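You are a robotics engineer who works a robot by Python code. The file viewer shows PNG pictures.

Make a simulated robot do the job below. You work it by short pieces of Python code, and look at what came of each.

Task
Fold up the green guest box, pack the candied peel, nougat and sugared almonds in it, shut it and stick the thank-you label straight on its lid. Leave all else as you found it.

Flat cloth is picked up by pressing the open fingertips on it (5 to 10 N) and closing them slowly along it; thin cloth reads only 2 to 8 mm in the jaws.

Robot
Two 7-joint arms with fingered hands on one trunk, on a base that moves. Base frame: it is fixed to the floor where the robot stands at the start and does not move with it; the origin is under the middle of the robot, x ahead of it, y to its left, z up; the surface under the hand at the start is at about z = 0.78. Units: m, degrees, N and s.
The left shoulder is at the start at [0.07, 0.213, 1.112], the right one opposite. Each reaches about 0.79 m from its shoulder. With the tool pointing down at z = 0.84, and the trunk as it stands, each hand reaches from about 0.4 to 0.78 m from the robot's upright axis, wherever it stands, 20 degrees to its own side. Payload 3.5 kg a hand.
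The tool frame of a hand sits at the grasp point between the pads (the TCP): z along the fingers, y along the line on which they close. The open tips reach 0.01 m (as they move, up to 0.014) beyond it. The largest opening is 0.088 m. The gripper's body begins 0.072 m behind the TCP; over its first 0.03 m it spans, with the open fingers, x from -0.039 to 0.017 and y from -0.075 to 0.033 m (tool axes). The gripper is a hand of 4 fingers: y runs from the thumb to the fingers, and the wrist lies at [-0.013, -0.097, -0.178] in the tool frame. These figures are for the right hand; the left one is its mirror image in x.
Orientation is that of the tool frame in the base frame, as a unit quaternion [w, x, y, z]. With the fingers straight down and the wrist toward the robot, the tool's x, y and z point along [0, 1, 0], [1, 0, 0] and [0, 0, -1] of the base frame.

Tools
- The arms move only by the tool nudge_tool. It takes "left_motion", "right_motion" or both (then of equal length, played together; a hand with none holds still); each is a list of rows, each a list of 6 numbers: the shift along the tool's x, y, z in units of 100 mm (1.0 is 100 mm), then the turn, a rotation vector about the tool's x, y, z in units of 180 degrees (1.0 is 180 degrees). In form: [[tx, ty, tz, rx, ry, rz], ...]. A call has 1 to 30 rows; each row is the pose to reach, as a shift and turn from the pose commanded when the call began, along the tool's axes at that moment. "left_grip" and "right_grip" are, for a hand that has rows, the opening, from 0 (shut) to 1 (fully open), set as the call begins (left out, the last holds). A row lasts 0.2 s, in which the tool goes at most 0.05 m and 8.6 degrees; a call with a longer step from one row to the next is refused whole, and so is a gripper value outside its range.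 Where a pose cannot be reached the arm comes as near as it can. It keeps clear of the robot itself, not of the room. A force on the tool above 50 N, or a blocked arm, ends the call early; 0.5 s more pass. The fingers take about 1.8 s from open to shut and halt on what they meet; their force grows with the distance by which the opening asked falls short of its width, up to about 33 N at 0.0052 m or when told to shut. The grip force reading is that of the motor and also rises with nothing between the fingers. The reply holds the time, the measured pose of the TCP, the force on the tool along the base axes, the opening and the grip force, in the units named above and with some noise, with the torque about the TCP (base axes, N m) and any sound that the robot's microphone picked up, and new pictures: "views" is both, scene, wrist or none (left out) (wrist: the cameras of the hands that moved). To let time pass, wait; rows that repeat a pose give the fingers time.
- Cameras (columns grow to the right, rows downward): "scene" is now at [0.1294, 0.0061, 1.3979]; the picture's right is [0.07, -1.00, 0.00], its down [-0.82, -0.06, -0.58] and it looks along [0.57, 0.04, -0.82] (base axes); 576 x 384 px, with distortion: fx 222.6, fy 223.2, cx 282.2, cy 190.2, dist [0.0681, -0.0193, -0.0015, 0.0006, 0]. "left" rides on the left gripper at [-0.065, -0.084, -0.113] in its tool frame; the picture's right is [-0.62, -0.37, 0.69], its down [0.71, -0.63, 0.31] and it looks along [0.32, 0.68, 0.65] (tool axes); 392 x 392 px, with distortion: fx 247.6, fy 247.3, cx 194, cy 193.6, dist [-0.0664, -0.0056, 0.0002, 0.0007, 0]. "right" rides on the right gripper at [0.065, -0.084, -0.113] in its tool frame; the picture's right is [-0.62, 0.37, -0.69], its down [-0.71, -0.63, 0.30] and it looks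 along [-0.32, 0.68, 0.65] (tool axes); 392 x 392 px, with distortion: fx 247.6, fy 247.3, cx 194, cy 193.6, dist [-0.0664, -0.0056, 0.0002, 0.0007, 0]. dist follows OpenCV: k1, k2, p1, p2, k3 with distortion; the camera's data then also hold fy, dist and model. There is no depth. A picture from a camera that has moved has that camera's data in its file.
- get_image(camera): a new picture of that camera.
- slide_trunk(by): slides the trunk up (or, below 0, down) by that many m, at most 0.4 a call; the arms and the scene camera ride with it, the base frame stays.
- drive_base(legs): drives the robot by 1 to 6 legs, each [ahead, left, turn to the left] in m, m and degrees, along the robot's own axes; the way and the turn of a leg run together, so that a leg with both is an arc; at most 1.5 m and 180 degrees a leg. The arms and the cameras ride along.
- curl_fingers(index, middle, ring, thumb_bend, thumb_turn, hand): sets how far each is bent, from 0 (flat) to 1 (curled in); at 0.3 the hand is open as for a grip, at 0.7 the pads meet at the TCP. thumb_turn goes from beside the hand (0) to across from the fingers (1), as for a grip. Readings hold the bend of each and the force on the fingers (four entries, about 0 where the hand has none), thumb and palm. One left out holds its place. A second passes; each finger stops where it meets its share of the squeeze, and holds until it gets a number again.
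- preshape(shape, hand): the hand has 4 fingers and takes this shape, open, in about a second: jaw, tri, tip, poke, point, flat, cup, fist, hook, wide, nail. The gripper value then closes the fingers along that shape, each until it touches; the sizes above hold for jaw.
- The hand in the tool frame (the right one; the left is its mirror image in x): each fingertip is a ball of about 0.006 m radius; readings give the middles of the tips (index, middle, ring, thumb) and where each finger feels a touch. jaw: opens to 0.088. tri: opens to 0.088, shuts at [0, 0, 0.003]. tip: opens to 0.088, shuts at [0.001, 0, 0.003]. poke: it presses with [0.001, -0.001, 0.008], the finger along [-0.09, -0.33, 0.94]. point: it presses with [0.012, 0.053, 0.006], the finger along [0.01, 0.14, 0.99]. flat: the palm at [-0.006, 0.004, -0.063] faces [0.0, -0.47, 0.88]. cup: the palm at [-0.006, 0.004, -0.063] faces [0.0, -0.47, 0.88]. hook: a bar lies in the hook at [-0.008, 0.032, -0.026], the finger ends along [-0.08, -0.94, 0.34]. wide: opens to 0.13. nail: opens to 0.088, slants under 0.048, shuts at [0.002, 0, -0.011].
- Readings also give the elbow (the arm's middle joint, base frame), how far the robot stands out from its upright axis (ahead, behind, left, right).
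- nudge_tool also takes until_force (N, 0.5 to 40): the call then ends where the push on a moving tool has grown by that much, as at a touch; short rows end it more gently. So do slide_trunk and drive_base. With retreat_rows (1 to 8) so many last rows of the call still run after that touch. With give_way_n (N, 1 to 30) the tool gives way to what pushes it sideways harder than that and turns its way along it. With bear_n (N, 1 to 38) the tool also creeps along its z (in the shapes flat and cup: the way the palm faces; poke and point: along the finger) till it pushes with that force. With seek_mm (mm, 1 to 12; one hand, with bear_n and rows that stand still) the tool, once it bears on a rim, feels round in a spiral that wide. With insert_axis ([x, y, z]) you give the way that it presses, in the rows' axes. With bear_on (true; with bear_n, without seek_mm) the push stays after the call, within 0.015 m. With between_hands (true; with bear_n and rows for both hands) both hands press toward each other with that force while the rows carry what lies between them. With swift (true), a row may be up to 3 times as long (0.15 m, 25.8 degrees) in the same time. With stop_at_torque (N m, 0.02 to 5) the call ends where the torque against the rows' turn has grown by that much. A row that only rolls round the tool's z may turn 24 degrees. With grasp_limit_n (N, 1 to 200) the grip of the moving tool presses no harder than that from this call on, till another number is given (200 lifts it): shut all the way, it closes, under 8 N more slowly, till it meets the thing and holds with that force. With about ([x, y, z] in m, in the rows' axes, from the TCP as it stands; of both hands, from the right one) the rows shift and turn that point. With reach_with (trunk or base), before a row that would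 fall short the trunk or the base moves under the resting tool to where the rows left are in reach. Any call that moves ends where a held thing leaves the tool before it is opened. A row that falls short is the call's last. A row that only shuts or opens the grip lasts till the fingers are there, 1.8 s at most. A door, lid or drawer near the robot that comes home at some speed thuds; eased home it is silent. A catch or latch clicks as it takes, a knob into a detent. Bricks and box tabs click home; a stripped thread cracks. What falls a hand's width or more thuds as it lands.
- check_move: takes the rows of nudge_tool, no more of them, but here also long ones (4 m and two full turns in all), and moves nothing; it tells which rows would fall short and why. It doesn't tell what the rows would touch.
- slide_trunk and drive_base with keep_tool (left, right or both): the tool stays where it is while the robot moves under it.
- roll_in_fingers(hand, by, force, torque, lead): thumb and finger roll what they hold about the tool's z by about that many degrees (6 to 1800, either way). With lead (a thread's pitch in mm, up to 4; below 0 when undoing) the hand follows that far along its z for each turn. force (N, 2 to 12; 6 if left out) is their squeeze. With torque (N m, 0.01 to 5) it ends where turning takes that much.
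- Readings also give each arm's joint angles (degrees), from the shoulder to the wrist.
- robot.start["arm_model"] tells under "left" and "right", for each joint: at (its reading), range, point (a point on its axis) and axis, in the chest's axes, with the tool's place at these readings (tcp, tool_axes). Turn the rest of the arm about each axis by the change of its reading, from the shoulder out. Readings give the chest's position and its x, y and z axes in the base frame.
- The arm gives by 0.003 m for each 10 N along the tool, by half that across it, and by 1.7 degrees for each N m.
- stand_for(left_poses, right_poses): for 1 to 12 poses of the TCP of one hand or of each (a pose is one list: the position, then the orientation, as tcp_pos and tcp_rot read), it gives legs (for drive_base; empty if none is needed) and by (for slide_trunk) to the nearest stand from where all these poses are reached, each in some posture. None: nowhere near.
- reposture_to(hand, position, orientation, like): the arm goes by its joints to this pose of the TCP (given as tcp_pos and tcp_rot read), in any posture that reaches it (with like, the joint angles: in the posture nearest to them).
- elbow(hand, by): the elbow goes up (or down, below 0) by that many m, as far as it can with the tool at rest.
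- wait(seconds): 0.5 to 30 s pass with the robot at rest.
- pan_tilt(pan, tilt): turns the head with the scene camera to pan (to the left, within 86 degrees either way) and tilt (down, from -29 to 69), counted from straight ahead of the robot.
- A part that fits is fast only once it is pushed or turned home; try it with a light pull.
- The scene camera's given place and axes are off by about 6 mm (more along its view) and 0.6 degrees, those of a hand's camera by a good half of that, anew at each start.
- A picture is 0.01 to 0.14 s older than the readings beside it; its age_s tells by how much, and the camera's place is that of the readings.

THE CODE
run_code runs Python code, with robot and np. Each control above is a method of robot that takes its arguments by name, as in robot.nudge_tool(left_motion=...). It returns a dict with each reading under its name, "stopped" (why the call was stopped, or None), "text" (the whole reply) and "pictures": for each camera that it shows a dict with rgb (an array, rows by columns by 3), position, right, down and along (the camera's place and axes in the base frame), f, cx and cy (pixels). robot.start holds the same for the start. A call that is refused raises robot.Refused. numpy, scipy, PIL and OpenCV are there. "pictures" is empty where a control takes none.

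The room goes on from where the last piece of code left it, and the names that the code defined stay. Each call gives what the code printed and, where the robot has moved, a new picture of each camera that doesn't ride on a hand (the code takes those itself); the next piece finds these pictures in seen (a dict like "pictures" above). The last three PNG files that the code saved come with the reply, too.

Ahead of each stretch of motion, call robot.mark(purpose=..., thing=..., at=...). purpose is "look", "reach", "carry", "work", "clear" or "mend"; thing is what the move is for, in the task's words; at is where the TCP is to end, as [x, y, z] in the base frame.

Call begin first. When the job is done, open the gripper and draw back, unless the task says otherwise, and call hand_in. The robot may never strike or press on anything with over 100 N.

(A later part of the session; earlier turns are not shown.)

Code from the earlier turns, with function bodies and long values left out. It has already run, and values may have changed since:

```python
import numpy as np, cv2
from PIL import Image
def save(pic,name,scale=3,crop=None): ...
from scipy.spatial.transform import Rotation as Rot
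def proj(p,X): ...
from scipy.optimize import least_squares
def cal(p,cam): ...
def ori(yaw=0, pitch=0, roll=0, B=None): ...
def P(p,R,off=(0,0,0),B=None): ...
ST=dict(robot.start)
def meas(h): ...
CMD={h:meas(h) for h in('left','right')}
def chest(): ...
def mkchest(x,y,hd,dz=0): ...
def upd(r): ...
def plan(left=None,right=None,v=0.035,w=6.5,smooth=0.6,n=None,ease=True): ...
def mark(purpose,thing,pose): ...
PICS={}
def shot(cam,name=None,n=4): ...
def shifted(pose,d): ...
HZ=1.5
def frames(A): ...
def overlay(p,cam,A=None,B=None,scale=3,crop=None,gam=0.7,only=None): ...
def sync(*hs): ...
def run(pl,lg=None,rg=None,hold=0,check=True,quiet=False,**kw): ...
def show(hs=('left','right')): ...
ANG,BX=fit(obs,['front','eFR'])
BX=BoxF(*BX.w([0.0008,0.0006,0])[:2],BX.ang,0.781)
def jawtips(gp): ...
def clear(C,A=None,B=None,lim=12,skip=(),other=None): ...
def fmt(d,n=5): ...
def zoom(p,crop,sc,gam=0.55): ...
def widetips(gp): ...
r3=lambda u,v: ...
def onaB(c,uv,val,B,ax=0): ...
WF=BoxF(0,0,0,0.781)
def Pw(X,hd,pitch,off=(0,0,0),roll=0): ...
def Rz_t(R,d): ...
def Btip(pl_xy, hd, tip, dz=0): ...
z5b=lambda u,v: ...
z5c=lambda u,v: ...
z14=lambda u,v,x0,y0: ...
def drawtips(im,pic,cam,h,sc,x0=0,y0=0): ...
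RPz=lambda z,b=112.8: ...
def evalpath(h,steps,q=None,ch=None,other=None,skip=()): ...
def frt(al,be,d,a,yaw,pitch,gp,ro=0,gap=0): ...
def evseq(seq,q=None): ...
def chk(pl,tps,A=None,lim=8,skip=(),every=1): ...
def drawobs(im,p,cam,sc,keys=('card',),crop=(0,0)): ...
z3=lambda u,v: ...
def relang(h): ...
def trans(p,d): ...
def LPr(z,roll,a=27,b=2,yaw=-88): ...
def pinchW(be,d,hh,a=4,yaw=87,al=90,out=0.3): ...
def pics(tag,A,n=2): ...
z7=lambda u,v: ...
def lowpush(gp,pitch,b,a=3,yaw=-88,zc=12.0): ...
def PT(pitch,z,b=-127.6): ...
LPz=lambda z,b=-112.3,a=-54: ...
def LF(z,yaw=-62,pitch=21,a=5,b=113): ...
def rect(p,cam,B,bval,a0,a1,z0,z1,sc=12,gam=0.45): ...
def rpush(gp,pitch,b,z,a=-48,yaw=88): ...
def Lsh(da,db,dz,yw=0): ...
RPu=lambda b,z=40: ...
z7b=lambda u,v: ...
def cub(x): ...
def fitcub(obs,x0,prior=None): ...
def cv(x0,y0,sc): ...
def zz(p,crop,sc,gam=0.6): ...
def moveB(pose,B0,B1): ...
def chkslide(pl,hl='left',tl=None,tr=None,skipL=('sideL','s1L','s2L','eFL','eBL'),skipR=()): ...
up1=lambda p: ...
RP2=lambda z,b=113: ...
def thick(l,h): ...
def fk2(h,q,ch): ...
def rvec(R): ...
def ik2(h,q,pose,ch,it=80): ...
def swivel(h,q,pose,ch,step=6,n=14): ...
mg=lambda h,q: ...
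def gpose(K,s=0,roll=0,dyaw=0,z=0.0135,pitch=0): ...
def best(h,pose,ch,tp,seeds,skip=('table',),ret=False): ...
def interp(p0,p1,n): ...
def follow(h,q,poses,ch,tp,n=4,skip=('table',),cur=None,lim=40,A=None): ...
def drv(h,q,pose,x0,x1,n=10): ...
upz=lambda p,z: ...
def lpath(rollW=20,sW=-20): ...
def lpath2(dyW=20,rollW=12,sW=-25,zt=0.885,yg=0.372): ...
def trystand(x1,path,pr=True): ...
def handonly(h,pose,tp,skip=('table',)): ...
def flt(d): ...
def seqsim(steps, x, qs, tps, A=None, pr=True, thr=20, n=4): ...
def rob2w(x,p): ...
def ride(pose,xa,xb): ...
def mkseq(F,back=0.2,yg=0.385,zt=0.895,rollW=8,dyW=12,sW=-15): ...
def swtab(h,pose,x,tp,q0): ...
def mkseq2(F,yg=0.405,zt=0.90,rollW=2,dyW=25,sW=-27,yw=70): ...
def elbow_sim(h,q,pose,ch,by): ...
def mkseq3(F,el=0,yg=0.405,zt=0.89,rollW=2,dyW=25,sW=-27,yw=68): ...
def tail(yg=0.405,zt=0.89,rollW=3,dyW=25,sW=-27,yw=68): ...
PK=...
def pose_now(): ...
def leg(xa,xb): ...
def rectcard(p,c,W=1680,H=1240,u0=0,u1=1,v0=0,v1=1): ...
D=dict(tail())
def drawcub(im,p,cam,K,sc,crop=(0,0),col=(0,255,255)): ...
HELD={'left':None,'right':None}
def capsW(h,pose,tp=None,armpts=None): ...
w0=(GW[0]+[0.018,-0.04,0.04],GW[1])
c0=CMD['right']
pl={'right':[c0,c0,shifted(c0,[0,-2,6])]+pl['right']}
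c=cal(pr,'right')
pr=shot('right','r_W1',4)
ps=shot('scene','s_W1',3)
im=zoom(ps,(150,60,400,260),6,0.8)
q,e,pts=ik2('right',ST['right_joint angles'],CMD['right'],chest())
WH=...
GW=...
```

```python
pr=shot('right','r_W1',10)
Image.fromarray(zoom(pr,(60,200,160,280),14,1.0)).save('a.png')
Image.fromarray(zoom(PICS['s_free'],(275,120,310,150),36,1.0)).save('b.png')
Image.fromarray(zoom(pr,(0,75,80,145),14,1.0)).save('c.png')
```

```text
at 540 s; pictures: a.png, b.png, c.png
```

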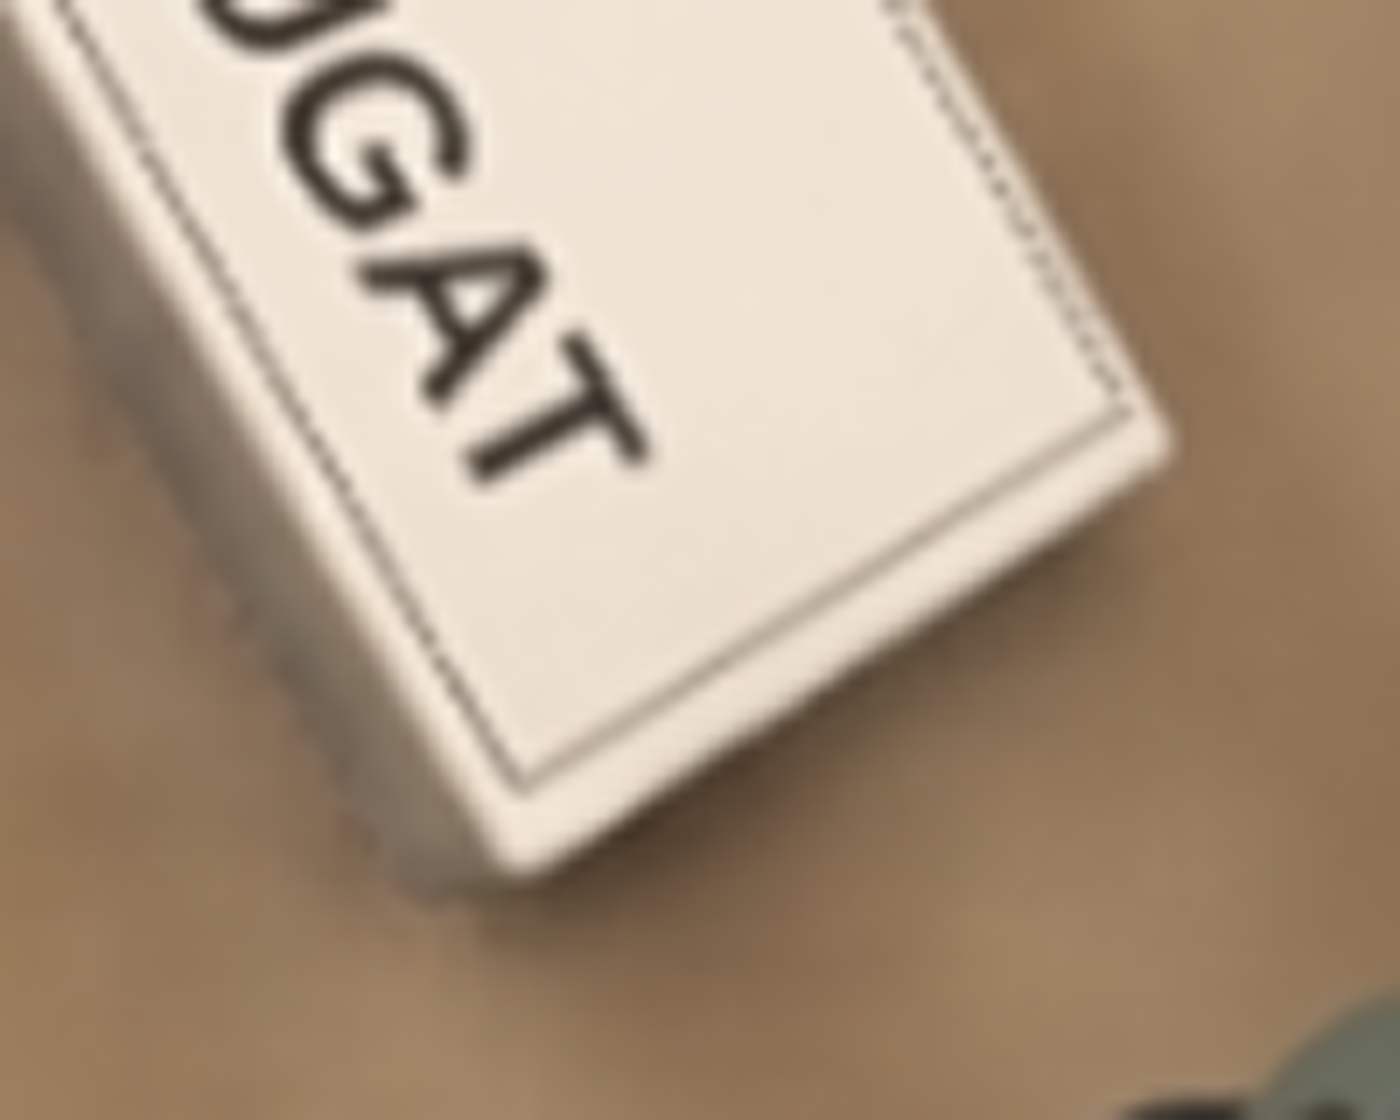

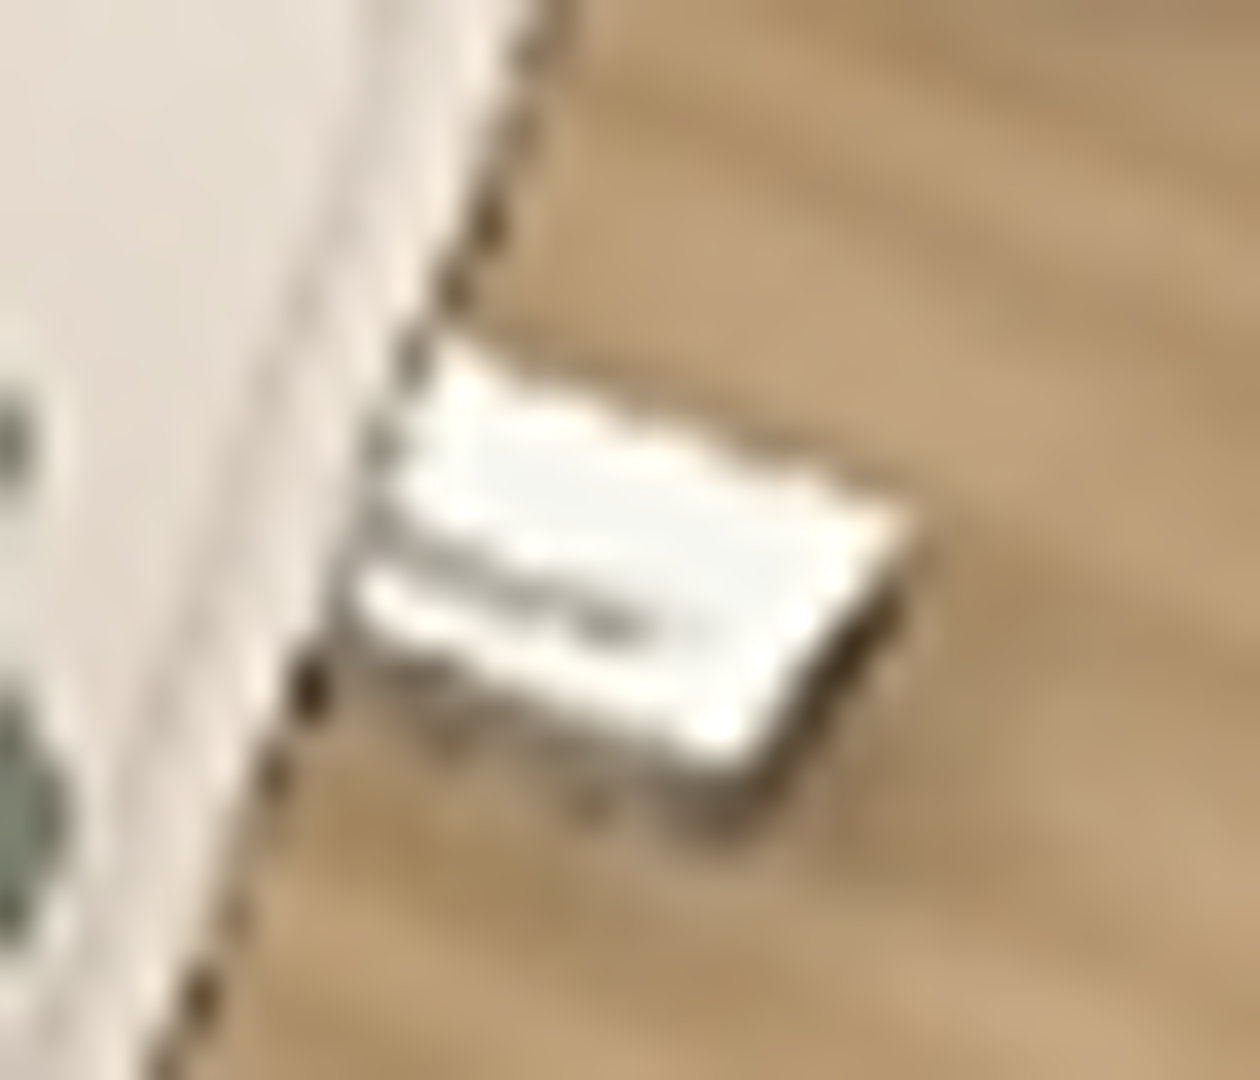

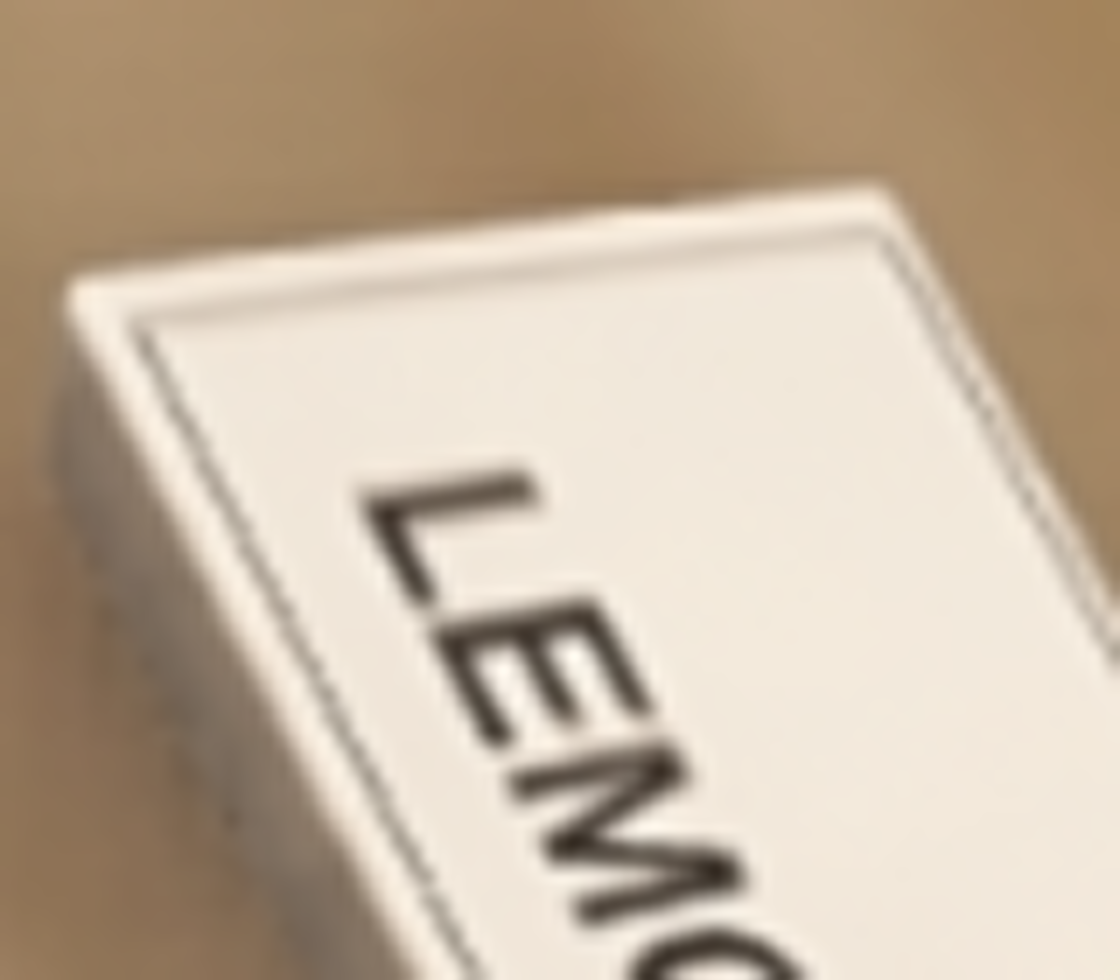

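```python
ka=cv(60,200,14); kc=cv(0,75,14)
WH=fitcub([(pr,'right',(1,1,1),kc(888,180)),(pr,'right',(-1,1,1),kc(58,278)),(pr,'right',(-1,1,0),kc(38,440)),(pr,'right',(1,-1,1),ka(1185,455)),(pr,'right',(-1,-1,1),ka(512,892)),(pr,'right',(-1,-1,0),ka(402,915))],list(WH),prior=0.02)
GW=gpose(WH,-25,3,19,z=0.0113,pitch=-1)
pl=plan(right=[upz(GW,0.022),GW],v=0.018); chk(pl,{'left':jawtips(0.35),'right':widetips(0.52)},ANG,lim=14,skip=('table','base'))
print(((GW[1]@widetips(0.35).T).T[:,2]+GW[0][2]*1000-781).round(1))
f=cub(WH); Rw=Rot.from_euler('z',WH[2],degrees=True).as_matrix(); print((((GW[1]@widetips(0.52).T).T/1000+GW[0]-f((0,0,0)))@Rw*1000).round(1))
```

```text
[  0.6586   0.6033   1.5116 119.559   39.7963  13.251 ] [0.4 0.5 0.3 0.3 0.4 0.7]
0  r e0.000 mg40 y0.439 | r: 
1  r e0.000 mg39 y0.452 | r: card/fore:26 card/fore1:28
2  r e0.000 mg37 y0.465 | r: card/fore:14 card/fore1:18
3  r e0.000 mg36 y0.471 | r: card/fore:8 card/fore1:12
4  r e0.000 mg36 y0.473 | r: card/fore:7 card/fore1:12
[8.1 6.7 8.9 8.8]
[[ 35.9  -7.2   7.9]
 [ 41.2 -20.4   6.5]
 [ 45.6 -33.2   8.7]
 [-37.7 -37.9   9. ]]
at 540 s; pictures: none, as the robot has not moved
```

```python
GW=gpose(WH,-26,3.5,20,z=0.0113,pitch=-1.5)
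pl=plan(right=[upz(GW,0.022),GW],v=0.018)
r=run(pl)
q,e,pts=ik2('right',ST['right_joint angles'],meas('right'),chest()); print(fmt(flt(clear(capsW('right',CMD['right'],None,pts),ANG,None,30)),5))
ps=shot('scene','s_W2',3); im=zoom(ps,(150,60,400,260),6,0.8); drawobs(im,ps,'scene',6,('card',),(150,60)); Image.fromarray(im).save('b.png')
```

```text
t 541.0 stopped: None
  !! ['stops so far: 1']
  right tcp [198.3 456.9  13.1] err [ 1.  -0.3  0.8] F [-0.1  0.2  0.6] mF None w 0.0682 ff [0.1, 0.7, 0.0, 0.0, 0.0, 0.0] q [110.  15.   2. 100.  -0.  27.  -6.] elb [0.52 0.47 1.26]
     tips [[232.7, 477.5, 8.8], [238.8, 464.7, 8.1], [244.0, 451.9, 10.7], [160.1, 441.3, 12.3]] touch [None, [239.9, 461.6, 1.6], None, None]
card/fore:12 card/fore1:17 table/mid1:30 gusset/cam:32 gusset/brk:38
at 541 s; pictures: scene, b.png
```

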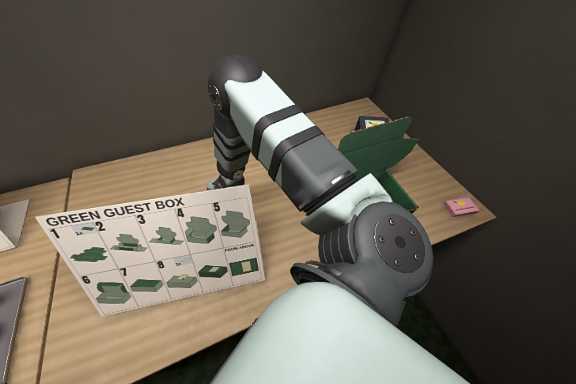

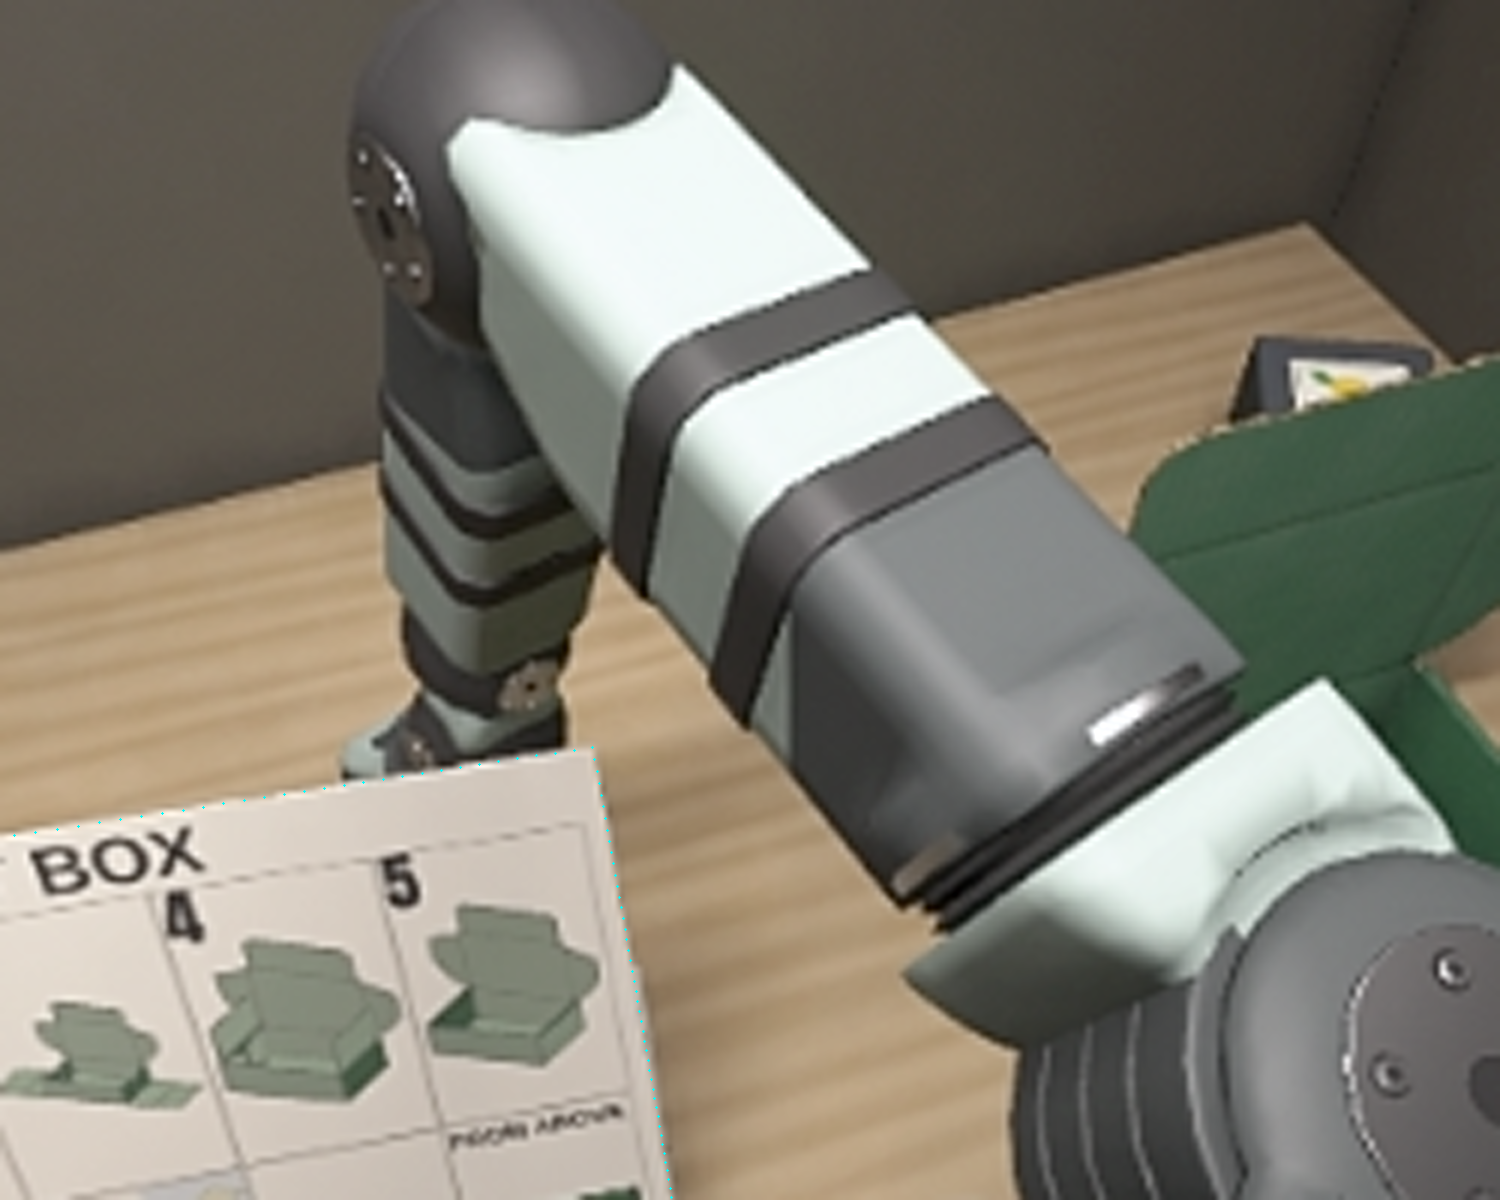

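```python
G2=gpose(WH,-26,3.5,20,z=0.0110,pitch=-0.2)
r=run({'right':[G2]*9},rg=0.0,grasp_limit_n=24)
pr=shot('right','r_W3',3); im=zoom(pr,(0,0,392,392),3,0.8); drawcub(im,pr,'right',WH,3); Image.fromarray(im).save('a.png')
```

```text
t 543.2 stopped: None
  !! ['stops so far: 1']
  right tcp [198.3 455.3  11.5] err [ 1.1 -1.9 -0.5] F [ 0.1 -0.4  0. ] mF [-0.04  0.17  0.06] w 0.0317 ff [11.9, 7.8, 0.8, 0.0, 20.5, 0.0] q [109.  15.   1. 101.  -1.  29.  -6.] elb [0.52 0.47 1.25]
     tips [[219.9, 468.5, 8.0], [221.6, 454.5, 7.4], [223.9, 441.5, 10.4], [174.0, 446.2, 9.2]] touch [[216.5, 469.0, 8.7], [217.6, 453.6, 7.8], [218.7, 441.3, 10.6], [178.2, 445.6, 9.3]]
at 543 s; pictures: scene, a.png
```

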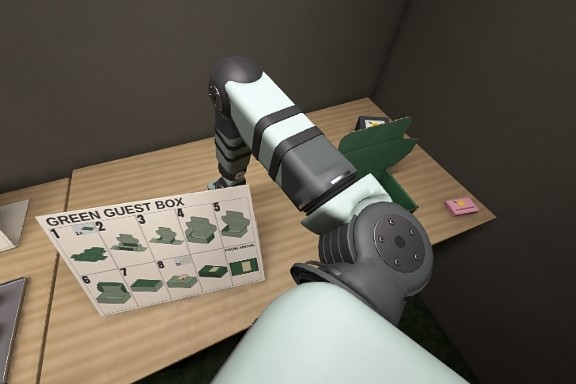

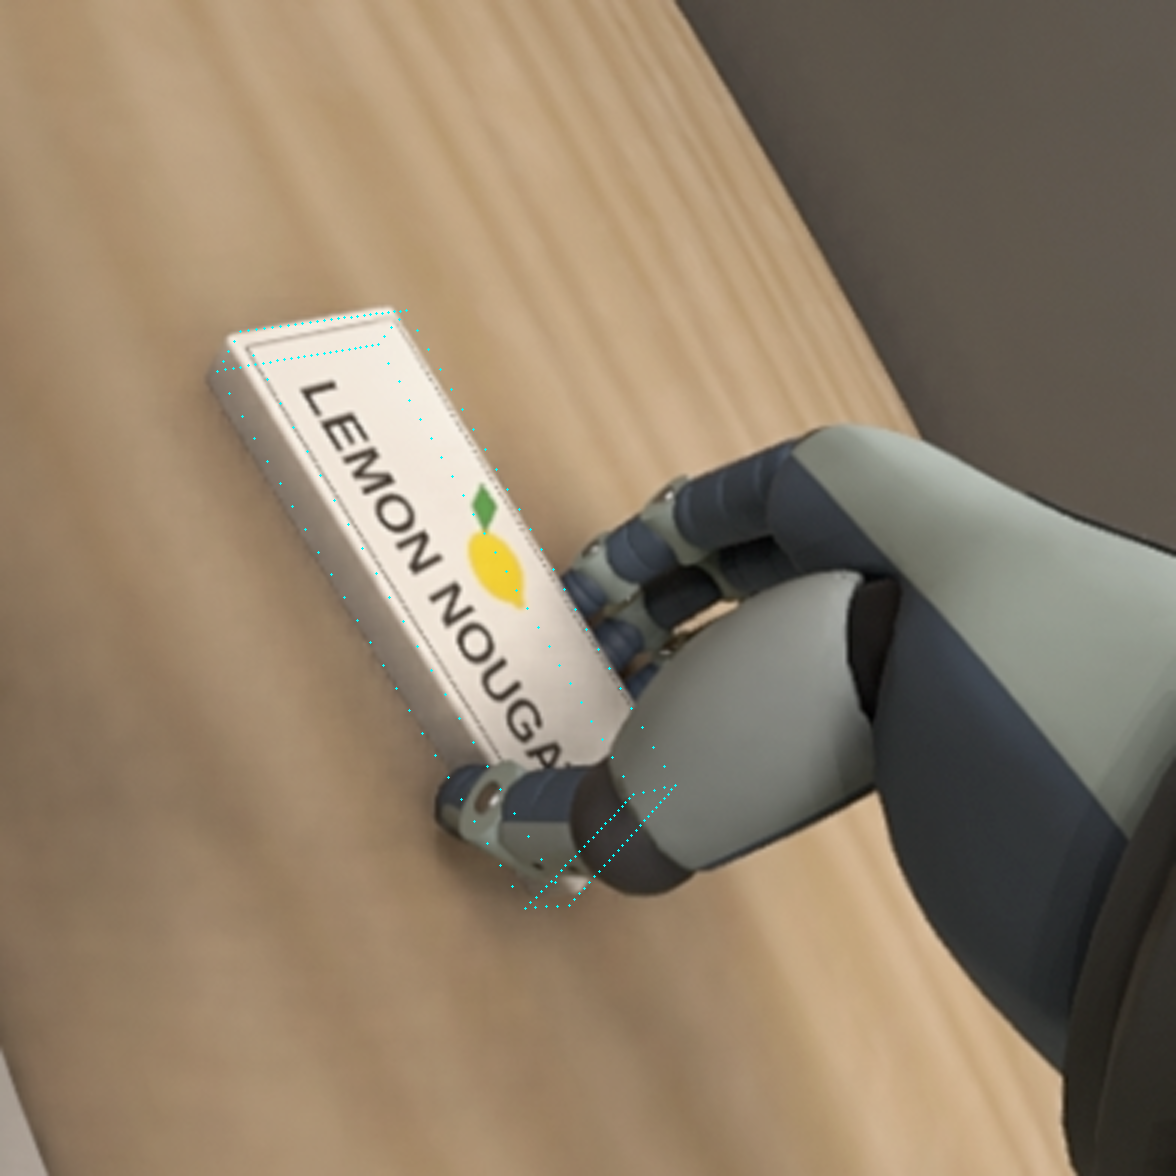

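```python
mark('carry','nougat',P([30,-5,17],ori(90,0)))
c0=CMD['right']
r=run({'right':[(c0[0]+np.array(d),c0[1]) for d in([0,0,0.005],[0.003,-0.004,0.015],[0.008,-0.016,0.028],[0.014,-0.034,0.04])]})
pr=shot('right','r_W4',3); save(pr,'a.png',3)
```

```text
t 544.5 stopped: None
  !! ['stops so far: 1']
  right tcp [212.2 422.3  51.7] err [-0.  -1.3 -0.3] F [-0.2 -0.   0. ] mF None w 0.0298 ff [12.0, 8.4, 2.5, 0.1, 22.8, 0.0] q [118.  19.  -4. 106.  -6.  26. -12.] elb [0.52 0.44 1.29]
     tips [[232.3, 435.5, 49.8], [234.2, 420.4, 48.5], [236.0, 407.9, 50.2], [187.9, 413.2, 49.4]] touch [[230.1, 434.6, 48.6], [230.9, 420.6, 47.2], [231.7, 406.8, 50.0], [191.2, 412.0, 49.9]]
at 544 s; pictures: scene, a.png
```

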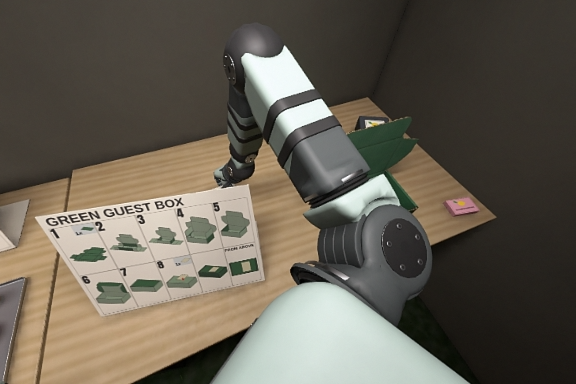

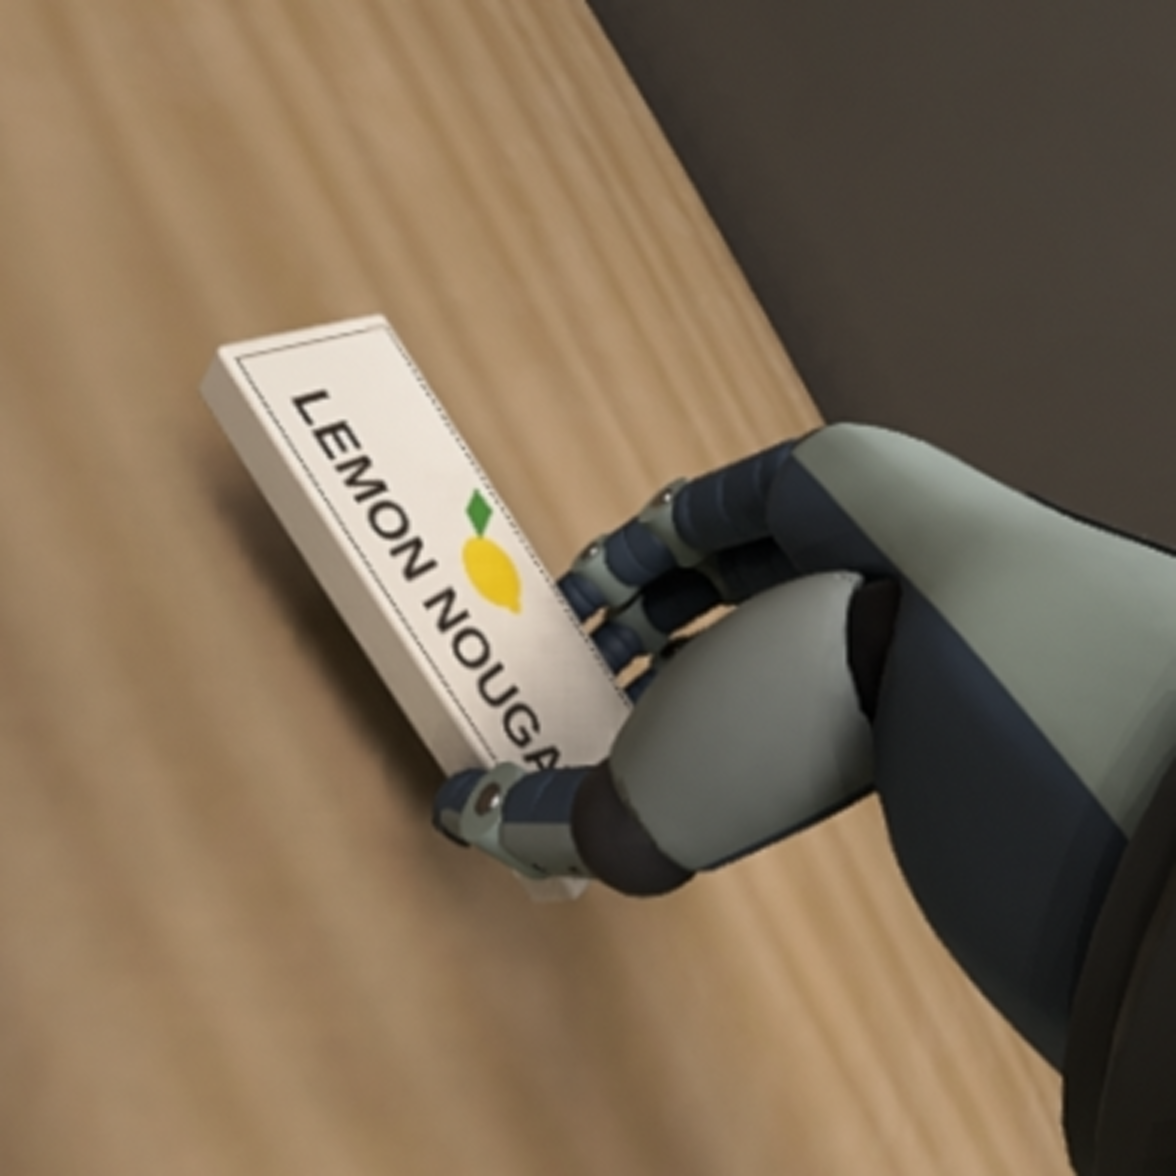

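```python
def fitheld(p,h,pts,dims,x0):
    c=cal(p,h); tp,tR=meas(h)
    def body(x): return x[:3]/1000,Rot.from_rotvec(np.radians(x[3:])).as_matrix()
    def res(x):
        o,R=body(x); X=np.array([tp+tR@(o+R@(np.array(s)*np.array(dims)/2000)) for s,uv in pts])
        return np.r_[(proj(c,X)-np.array([uv for s,uv in pts])).ravel(),(x-x0)*np.array([.1,.3,.3,.1,.1,.05])]
    s=least_squares(res,x0); print(s.x.round(1),np.abs(s.fun[:-6]).reshape(-1,2).max(1).round(1)); return s.x
# bar frame: x long (tool x), y across, z down
xw=fitheld(pr,'right',[((1,1,-1),r3(384,313)),((1,-1,-1),r3(219,347)),((1,-1,1),r3(199,391)),((-1,-1,1),r3(535,900)),((-1,-1,-1),r3(576,897))],(119.6,39.8,13.2),np.array([25,8,4,0,0,17.]))
TPW=np.array(ST['right_fingertips'])*1000; print(TPW)
```

```text
[25.   6.8  6.5 -1.9 -5.1 17.1] [0.2 0.6 0.9 0.1 0.1]
[[  4.1  23.7   2. ]
 [-10.6  19.5   2.5]
 [-22.7  16.2   0.1]
 [  1.1 -25.9   2.5]]
at 544 s; pictures: none, as the robot has not moved
```

```python
oW,RW=xw[:3]/1000,Rot.from_rotvec(np.radians(xw[3:])).as_matrix()
def barcorners(pose): return np.array([pose[0]+pose[1]@(oW+RW@(np.array([sx*59.8,sy*19.9,sz*6.6])/1000)) for sx in(1,-1) for sy in(1,-1) for sz in(1,-1)])
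def placeW(a,b,yaw,pitch,roll,zf=4.0):
    R=ori(yaw,pitch,roll); p=P([a,b,10],R,oW*1000)[0]; zmin=BX.b(barcorners((p,R)))[:,2].min()*1000
    tz=(BX.b(np.array([p+R@t/1000 for t in TPW]))[:,2]*1000-6).min()
    return (p+[0,0,(zf-min(zmin,tz))/1000],R)
TPo=TPW+np.array([[0,4,0]]*3+[[0,-4,0]])
for a,b,yw,pt,rl in((30,-36,17,0,5),(30,-36,17,8,5),(30,-36,17,14,5),(34,-36,17,14,5),(-34,-36,17,0,5),(-36,-36,17,-6,5),(4,-15,100,0,-10),(-2,-15,97,0,-8)):
    pose=placeW(a,b,yw,pt,rl); q,o=follow('right',np.array(ST['right_joint angles']),[('gap',D['gap']),('ent',D['ent']),('m',D['m']),('ov',upz(pose,0.09)),('P',pose)],chest(),TPo,cur=CMD['right'],n=4,skip=('table','plate','base'))
    Cn=BX.b(barcorners(pose))*1000
    pts=fk2('right',q,chest())[2]
    print((a,b,yw,pt,rl),'tcp',(BX.b(pose[0])*1000).round(),'a',Cn[:,0].min().round(),Cn[:,0].max().round(),'b',Cn[:,1].min().round(),Cn[:,1].max().round(),'z',np.sort(Cn[:,2])[:4].round(),fmt(flt(clear(capsW('right',pose,TPo,pts),ANG,None,12,('table','base'))),4),'mg',[round(z[2]) for z in o[3:]],q.round())
```

```text
(30, -36, 17, 0, 5) tcp [ 31. -62.  15.] a 10.0 50.0 b -96.0 24.0 z [4. 4. 5. 5.] back/ring1:-5 back/ring2:-3 back/palm:-1 back/mid1:-1 mg [9, 9] [ 161.   83. -101.   79.  -68.   -3.  -59.]
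(30, -36, 17, 8, 5) tcp [ 30. -63.  19.] a 9.0 51.0 b -96.0 24.0 z [ 4.  9. 10. 15.] back/ring1:-0 back/ring2:2 back/mid1:4 back/mid2:6 mg [0, 1] [ 168.   88. -114.   74.  -80.    3.  -59.]
(30, -36, 17, 14, 5) tcp [ 30. -63.  22.] a 8.0 52.0 b -97.0 25.0 z [ 4. 13. 14. 17.] back/ring1:4 back/ring2:6 s2R/palm:7 back/mid1:7 mg [0, 0] [102.  94. -46.  70. -84.   4. -60.]
(34, -36, 17, 14, 5) tcp [ 34. -63.  22.] a 12.0 56.0 b -97.0 25.0 z [ 4. 13. 14. 17.] back/ring1:-0 back/ring2:2 back/mid1:3 back/mid2:5 mg [0, 0] [106.  94. -51.  70. -84.   5. -59.]
(-34, -36, 17, 0, 5) tcp [-33. -62.  15.] a -54.0 -14.0 b -96.0 24.0 z [4. 4. 5. 5.] front/th2:7 front/th3:9 s2R/palm:9 s1R/palm:10 mg [1, 2] [ 166.   87. -118.   82.  -79.    1.  -65.]
(-36, -36, 17, -6, 5) tcp [-34. -62.  19.] a -57.0 -15.0 b -96.0 24.0 z [ 4.  7.  7. 11.] front/th2:7 front/th3:8 mg [8, 9] [ 160.   81. -109.   87.  -70.   -3.  -65.]
(4, -15, 100, 0, -10) tcp [ 28. -18.  38.] a -57.0 65.0 b -43.0 13.0 z [ 4.  8. 17. 21.] wingR/fore1:10 lid/fore1:10 wingR/wrist:12 lid/wrist:12 mg [8, 10] [ 153.   80.  -84.   70.  -65.  -47. -123.]
(-2, -15, 97, 0, -8) tcp [ 23. -19.  35.] a -64.0 60.0 b -46.0 16.0 z [ 4.  7. 17. 20.]  mg [8, 10] [ 153.   80.  -84.   71.  -65.  -46. -120.]
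at 544 s; pictures: none, as the robot has not moved
```

```python
def lidpt(s,b,n,A=None):
    # s up the lid from its hinge, n toward the inside of the lid -> box frame mm
    T=frames(A or ANG)['lid']; return (T@np.array([156+s,b,HZ+n,1]))[:3]
print(lidpt(0,0,0),lidpt(149,0,0),lidpt(92,109,58),HZ)
def wingpose(h,phi,hand,r=56,s=92,tau=25,A=None):
    sg=1 if h=='left' else -1; ph=np.radians(phi)
    return P(lidpt(s,sg*(109+r*np.cos(ph)),r*np.sin(ph),A),ori(sg*hand,0,-sg*(90-tau)),(0,0,3))
def qpose(h,d,n=20,s=92,tau=30,hand=5):
    sg=1 if h=='left' else -1
    return P(lidpt(s,sg*(109-d),n),ori(sg*hand,0,-sg*(90-tau)),(0,0,3))
def tuckpose(psi,pit,L=56,b=-20,yaw=0,A=None):
    p=np.radians(psi); return P(lidpt(149+L*np.cos(p),b,L*np.sin(p),A),ori(yaw,pit),(0,0,3))
PWb=placeW(29,-33,17,13,5); GP=gpose(PK,0,0,z=0.013); PP=P([-31,-40,17],ori(0,0))
ovb=Pw([0.44,0.20,0.895],45,0,roll=3)
def laterseq():
    R=lambda nm,p:(nm,'arm',{'right':p}); B2=lambda nm,f,*a,**k:(nm,'arm',{h:f(h,*a,**k) for h in('left','right')})
    return [R('ovW',upz(PWb,0.085)),R('PW',PWb),R('up',upz(PWb,0.085)),R('ovP',upz(GP,0.08)),R('GP',GP),R('ovP',upz(GP,0.1)),R('ovPP',upz(PP,0.085)),R('PP',PP),R('up',upz(PP,0.09)),
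      R('t-1',P([30,-20,325],ori(0,20))),R('t0',tuckpose(0,20)),R('t50',tuckpose(50,50)),R('t100',tuckpose(100,70)),R('tb',P([-10,-20,260],ori(0,40))),R('c0',P(lidpt(165,-20,18),ori(0,0))),R('c1',P(lidpt(110,-20,18),ori(0,-5))),R('c0',P(lidpt(175,-20,18),ori(0,0))),
      ('wa','arm',{'right':P([60,-200,230],ori(-10,0,45)),'left':P([20,210,190],ori(20,0,-60))}),B2('w0',wingpose,0,20),B2('w45',wingpose,45,50),B2('w90',wingpose,90,65),B2('q0',qpose,-50),B2('q1',qpose,30)]
HELD['right']=None
qr1,o=follow('right',np.array(ST['right_joint angles']),[('gap',Pw([0.60,0.40,0.895],55,0,roll=3)),('ent',Pw([0.47,0.37,0.895],60,0,roll=3)),('ovb',ovb)],chest(),TPW,cur=CMD['right']); print([(z[0],z[1],round(z[2])) for z in o],qr1.round())
xn=pose_now()
for S in([-0.08,0.2,0,0.077],[-0.08,0.2,0,0.0],[-0.12,0.16,0,0.03],[-0.05,0.22,-5,0.03]):
    o=seqsim([('drv','keepR',S[:3]+xn[3:]),('tr','keepR',S)]+laterseq(),xn,{'left':ST['left_joint angles'],'right':qr1},{'left':widetips(0.2),'right':widetips(0.3)},pr=False,n=4)
    print(S); print('  R',' '.join('%s:m%.0f%s y%.2f'%(nm,w['right'][2],'E%.3f'%w['right'][3] if w['right'][3]>1e-3 else '',w['right'][4]) for nm,w,q,c in o))
    print('  L',' '.join('%s:m%.0f%s'%(nm,w['left'][2],'E%.3f'%w['left'][3] if w['left'][3]>1e-3 else '') for nm,w,q,c in o[-6:]),[w['left'][:2] for nm,w,q,c in o[:2]])
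    print('  ',[(nm,q['right'].round().astype(int).tolist()) for nm,w,q,c in o if nm in('t100','w0','w90')])
```

```text
[77.   0.  80.5] [ 86.58536971   0.         229.1913605 ] [ 25.03862486 109.         176.04064838] 1.5
[('gap', (20.4, ('tuck', 'fore')), 27), ('ent', (19.1, ('tuck', 'fore1')), 4), ('ovb', (25.1, ('s1L', 'mid3')), 7)] [151.  56. -95. 120. -69. -15. -98.]
[-0.08, 0.2, 0, 0.077]
  R drv:m12 y0.04 tr:m14 y0.04 ovW:m17 y-0.04 PW:m27 y-0.04 up:m28 y-0.04 ovP:m21 y-0.19 GP:m23 y-0.20 ovP:m19 y-0.20 ovPP:m11 y-0.12 PP:m10 y0.06 up:m10 y0.05 t-1:m11 y0.05 t0:m11 y0.06 t50:m2 y0.06 t100:m0E0.219 y0.02 tb:m0E0.014 y0.03 c0:m17 y-0.08 c1:m32 y-0.06 c0:m31 y-0.07 wa:m40 y-0.27 w0:m48 y-0.27 w45:m27 y-0.27 w90:m23 y-0.25 q0:m25 y-0.27 q1:m51 y-0.26
  L wa:m17 w0:m36 w45:m32 w90:m18 q0:m32 q1:m52 [[99, None], [99, None]]
   [('t100', [99, -23, -1, 107, 84, 42, 116]), ('w0', [90, 62, 54, 92, -16, 1, -16]), ('w90', [92, 36, 36, 118, -61, 88, -28])]
[-0.08, 0.2, 0, 0.0]
  R drv:m12 y0.04 tr:m14 y0.03 ovW:m18 y-0.04 PW:m28 y-0.04 up:m28 y-0.04 ovP:m16 y-0.18 GP:m17 y-0.19 ovP:m15 y-0.19 ovPP:m10 y-0.12 PP:m9 y0.06 up:m9 y0.06 t-1:m2 y0.06 t0:m4 y0.08 t50:m3 y0.09 t100:m0E0.102 y0.06 tb:m3 y0.04 c0:m20 y-0.04 c1:m28 y-0.02 c0:m28 y-0.02 wa:m28 y-0.26 w0:m35 y-0.27 w45:m19 y-0.27 w90:m0 y-0.25 q0:m17 y-0.29 q1:m45 y-0.27
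  L wa:m16 w0:m30 w45:m26 w90:m5 q0:m7 q1:m46 [[99, None], [99, None]]
   [('t100', [123, -23, 14, 116, 84, 53, 97]), ('w0', [116, 61, 35, 99, -13, 2, -7]), ('w90', [121, 10, 38, 124, 84, 54, 126])]
[-0.12, 0.16, 0, 0.03]
  R drv:m11 y0.02 tr:m11 y0.01 ovW:m14 y-0.05 PW:m22 y-0.05 up:m22 y-0.05 ovP:m21 y-0.18 GP:m22 y-0.19 ovP:m20 y-0.19 ovPP:m9 y-0.11 PP:m8 y0.03 up:m8 y0.03 t-1:m9 y0.03 t0:m8 y0.03 t50:m5 y0.03 t100:m0E0.068 y0.06 tb:m2 y0.06 c0:m4 y0.04 c1:m6 y0.04 c0:m6 y0.04 wa:m13 y-0.22 w0:m40 y-0.22 w45:m30 y-0.20 w90:m0 y-0.19 q0:m29 y-0.23 q1:m43 y-0.21
  L wa:m20 w0:m43 w45:m34 w90:m25 q0:m34 q1:m57 [[99, None], [99, None]]
   [('t100', [112, -23, 17, 96, 84, 60, 81]), ('w0', [115, 31, 5, 86, -40, 14, 18]), ('w90', [109, 12, 49, 108, 84, 58, 110])]
[-0.05, 0.22, -5, 0.03]
  R drv:m12 y0.04 tr:m12 y0.04 ovW:m16 y-0.03 PW:m25 y-0.03 up:m26 y-0.03 ovP:m17 y-0.19 GP:m19 y-0.20 ovP:m16 y-0.19 ovPP:m8 y-0.12 PP:m7 y0.07 up:m7 y0.07 t-1:m2 y0.07 t0:m3 y0.09 t50:m2 y0.10 t100:m0E0.125 y0.06 tb:m1 y0.06 c0:m16 y-0.07 c1:m33 y-0.05 c0:m33 y-0.05 wa:m37 y-0.26 w0:m45 y-0.27 w45:m20 y-0.27 w90:m16 y-0.25 q0:m17 y-0.27 q1:m45 y-0.26
  L wa:m15 w0:m20 w45:m18 w90:m6 q0:m19 q1:m35 [[99, None], [99, None]]
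   [('t100', [120, -23, 15, 117, 84, 56, 100]), ('w0', [101, 62, 49, 98, -11, 0, -14]), ('w90', [82, 51, 71, 128, -6, 87, -6])]
at 544 s; pictures: none, as the robot has not moved
```

```python
def rng(h,pose,x,seeds,ymin=-0.22,m=10):
    ch=mkchest(*x); ok=[]
    for q0 in seeds:
        for q,pts in swivel(h,np.array(q0,float),pose,ch,step=8,n=16):
            if mg(h,q)>m and pts[3:6,1].min()>ymin: ok.append((pts[3,2],pts[3,1],mg(h,q)))
    if not ok: return '-'
    ok=np.array(ok); return 'z%.2f-%.2f m%.0f'%(ok[:,0].min(),ok[:,0].max(),ok[:,2].max())
sr=[[90,40,30,100,-16,1,-16],[60,20,60,100,20,20,20]]; sl=[[90,40,30,100,16,-1,-16],[130,90,45,130,39,-3,-100]]
for S in([-0.09,0.25,0,0.077],[-0.09,0.25,0,0.0],[-0.13,0.24,0,0.04],[-0.09,0.28,-5,0.04]):
    print(S)
    print('  R',' | '.join(nm+' '+rng('right',p,S,sr) for nm,p in[('PW',PWb),('GP',GP),('t0',tuckpose(0,20,b=-40)),('t100',tuckpose(100,70,b=-40)),('c1',P(lidpt(110,-40,18),ori(0,-5))),('w0',wingpose('right',0,20)),('w90',wingpose('right',90,65)),('q0',qpose('right',-50)),('q1',qpose('right',30))]))
    print('  L',' | '.join(nm+' '+rng('left',p,S,sl) for nm,p in[('t0',tuckpose(0,20,b=50,yaw=-10)),('t100',tuckpose(100,70,b=50,yaw=-10)),('w0',wingpose('left',0,20)),('w90',wingpose('left',90,65)),('q0',qpose('left',-50)),('q1',qpose('left',30))]))
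```

```text
[-0.09, 0.25, 0, 0.077]
  R PW z1.00-1.23 m51 | GP z1.00-1.26 m41 | t0 z1.17-1.41 m42 | t100 z0.97-0.99 m11 | c1 z1.20-1.36 m42 | w0 z1.08-1.23 m61 | w90 z0.95-1.29 m27 | q0 z1.09-1.22 m67 | q1 z1.07-1.25 m59
  L t0 z1.10-1.35 m25 | t100 z0.97-1.22 m12 | w0 z1.00-1.27 m53 | w90 z1.05-1.11 m18 | q0 z1.03-1.26 m56 | q1 z1.00-1.27 m53
[-0.09, 0.25, 0, 0.0]
  R PW z0.97-1.22 m42 | GP z1.13-1.25 m32 | t0 z1.19-1.36 m33 | t100 - | c1 z1.21-1.32 m38 | w0 z1.16-1.22 m54 | w90 z1.01-1.29 m20 | q0 z1.04-1.20 m58 | q1 z1.03-1.23 m52
  L t0 z1.11-1.31 m23 | t100 z1.15-1.21 m18 | w0 z0.96-1.25 m46 | w90 z0.97-1.06 m13 | q0 z0.99-1.25 m50 | q1 z0.98-1.25 m52
[-0.13, 0.24, 0, 0.04]
  R PW z0.98-1.21 m56 | GP z1.05-1.25 m41 | t0 z1.13-1.37 m41 | t100 z0.94-0.97 m14 | c1 z1.19-1.31 m38 | w0 z1.05-1.21 m67 | w90 z0.93-1.29 m32 | q0 z1.06-1.19 m68 | q1 z1.05-1.22 m66
  L t0 z1.12-1.31 m24 | t100 z0.95-1.22 m17 | w0 z0.99-1.24 m60 | w90 z1.05-1.05 m23 | q0 z1.02-1.23 m61 | q1 z1.01-1.24 m51
[-0.09, 0.28, -5, 0.04]
  R PW z0.98-1.22 m52 | GP z1.08-1.25 m43 | t0 z1.15-1.38 m41 | t100 z0.93-0.99 m16 | c1 z1.19-1.33 m40 | w0 z1.05-1.21 m66 | w90 z0.95-1.30 m26 | q0 z1.06-1.19 m69 | q1 z1.05-1.22 m63
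  L t0 z1.12-1.33 m24 | t100 z1.16-1.21 m14 | w0 z0.99-1.27 m45 | w90 z1.02-1.07 m11 | q0 z1.01-1.27 m48 | q1 z0.98-1.27 m51
at 544 s; pictures: none, as the robot has not moved
```

```python
_capsW1=capsW
HELDC={'left':None,'right':None}
def capsW(h,pose,tp=None,armpts=None):
    C=_capsW1(h,pose,tp,armpts)
    if HELDC[h] is not None:
        p,R=pose; C+=[(p+R@a,p+R@b,r,'held') for a,b,r in HELDC[h]]
    return C
HELDC['right']=[(oW+RW@np.array([-.053,sy*.013,0]),oW+RW@np.array([.053,sy*.013,0]),0.008) for sy in(1,-1)]
S=[-0.11,0.25,-2,0.077]
ovb=Pw([0.445,0.215,0.90],52,0,roll=3)
pl=plan(right=[(CMD['right'][0]+[0.0,-0.07,0.04],ori(35,0,3,B=WF)),Pw([0.59,0.405,0.90],58,0,roll=3),Pw([0.475,0.375,0.90],66,0,roll=3),ovb],v=0.04)
chk(pl,{'left':jawtips(0.35),'right':TPW},ANG,lim=22)
q=np.array(ST['right_joint angles'])
for p in pl['right']: q,e,_=ik2('right',q,p,chest())
o=seqsim([('drv','keepR',S),('ovW','arm',{'right':upz(PWb,0.085)}),('PW','arm',{'right':PWb})],pose_now(),{'left':ST['left_joint angles'],'right':q},{'left':jawtips(0.35),'right':TPW},n=8,thr=30)
```

```text
0  r e0.000 mg37 y0.422 | r: 
1  r e0.000 mg35 y0.391 | r: 
2  r e0.000 mg33 y0.359 | r: 
3  r e0.000 mg30 y0.330 | r: 
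4  r e0.000 mg27 y0.303 | r: 
5  r e0.000 mg25 y0.280 | r: 
6  r e0.000 mg19 y0.265 | r: 
7  r e0.000 mg13 y0.253 | r: 
8  r e0.000 mg8 y0.242 | r: 
9  r e0.000 mg7 y0.218 | r: 
10  r e0.000 mg10 y0.187 | r: 
11  r e0.000 mg14 y0.156 | r: 
12  r e0.000 mg19 y0.125 | r: 
13  r e0.000 mg18 y0.108 | r: 
   drv.r 25 s1L/held m16 | ovW.r 10 lid/ring1 m21 | PW.r 2 base/held m35
at 544 s; pictures: none, as the robot has not moved
```

```python
r=run(pl)
if not r['stopped'] and ST['right_finger forces'][4]>10:
    r=robot.drive_base(legs=[leg(pose_now(),S)],keep_tool='right'); upd(r); sync(); show(); print(pose_now())
    r=robot.pan_tilt(pan=-8,tilt=54); upd(r)
    ps=shot('scene','s_W5',4); pr=shot('right','r_W5',4)
    Image.fromarray(overlay(ps,'scene',ANG,BX,3)).save('a.png'); Image.fromarray(overlay(pr,'right',ANG,BX,3)).save('b.png')
```

```text
t 548.2 stopped: None
  !! ['stops so far: 1']
  right tcp [ -6.   87.  122.3] err [ 0.8 -2.   2.3] F [-0.3 -0.4 -0.6] mF None w 0.0299 ff [11.5, 8.7, 3.2, 0.0, 23.4, 0.0] q [ 151.   53.  -92.  120.  -66.  -19. -101.] elb [0.43 0.21 1.32]
     tips [[4.0, 107.3, 118.8], [14.0, 96.5, 119.1], [21.9, 86.6, 120.9], [-20.4, 65.8, 120.1]] touch [[2.2, 106.6, 119.2], [11.2, 94.9, 117.5], [19.5, 84.5, 121.4], [-18.3, 67.2, 119.7]]
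t 555.7 stopped: None
  !! ['stops so far: 1']
  left tcp [-165.8  362.1  191.6] err [0. 0. 0.] F [-0.9  0.8  0.5] mF None w 0.0309 ff [0.0, 0.1, 0.1, 0.0, 0.0, 0.0] q [ 128.   97.   48.  132.   39.   -3. -100.] elb [-0.03  0.76  1.17]
     tips [[-154.9, 343.9, 194.5], [-144.5, 354.1, 193.7], [-134.0, 362.6, 197.5], [-180.4, 376.7, 184.1]] touch None
  right tcp [-11.5  87.2 119.5] err [0. 0. 0.] F [ 0.6 -0.1  0.1] mF None w 0.0293 ff [11.5, 8.1, 3.2, 0.1, 22.7, 0.0] q [118.  -5.   8.  85. -23.  -7. -37.] elb [0.22 0.06 1.3 ]
     tips [[-1.7, 108.5, 117.0], [7.5, 97.6, 114.2], [17.5, 87.3, 118.5], [-26.0, 66.1, 117.2]] touch [[-3.6, 106.3, 116.6], [5.6, 95.6, 115.7], [14.2, 84.4, 118.6], [-24.8, 68.6, 117.7]]
[-0.1196, 0.25, -2.3, 0.07729999999999992]
at 557 s; pictures: scene, a.png, b.png
```

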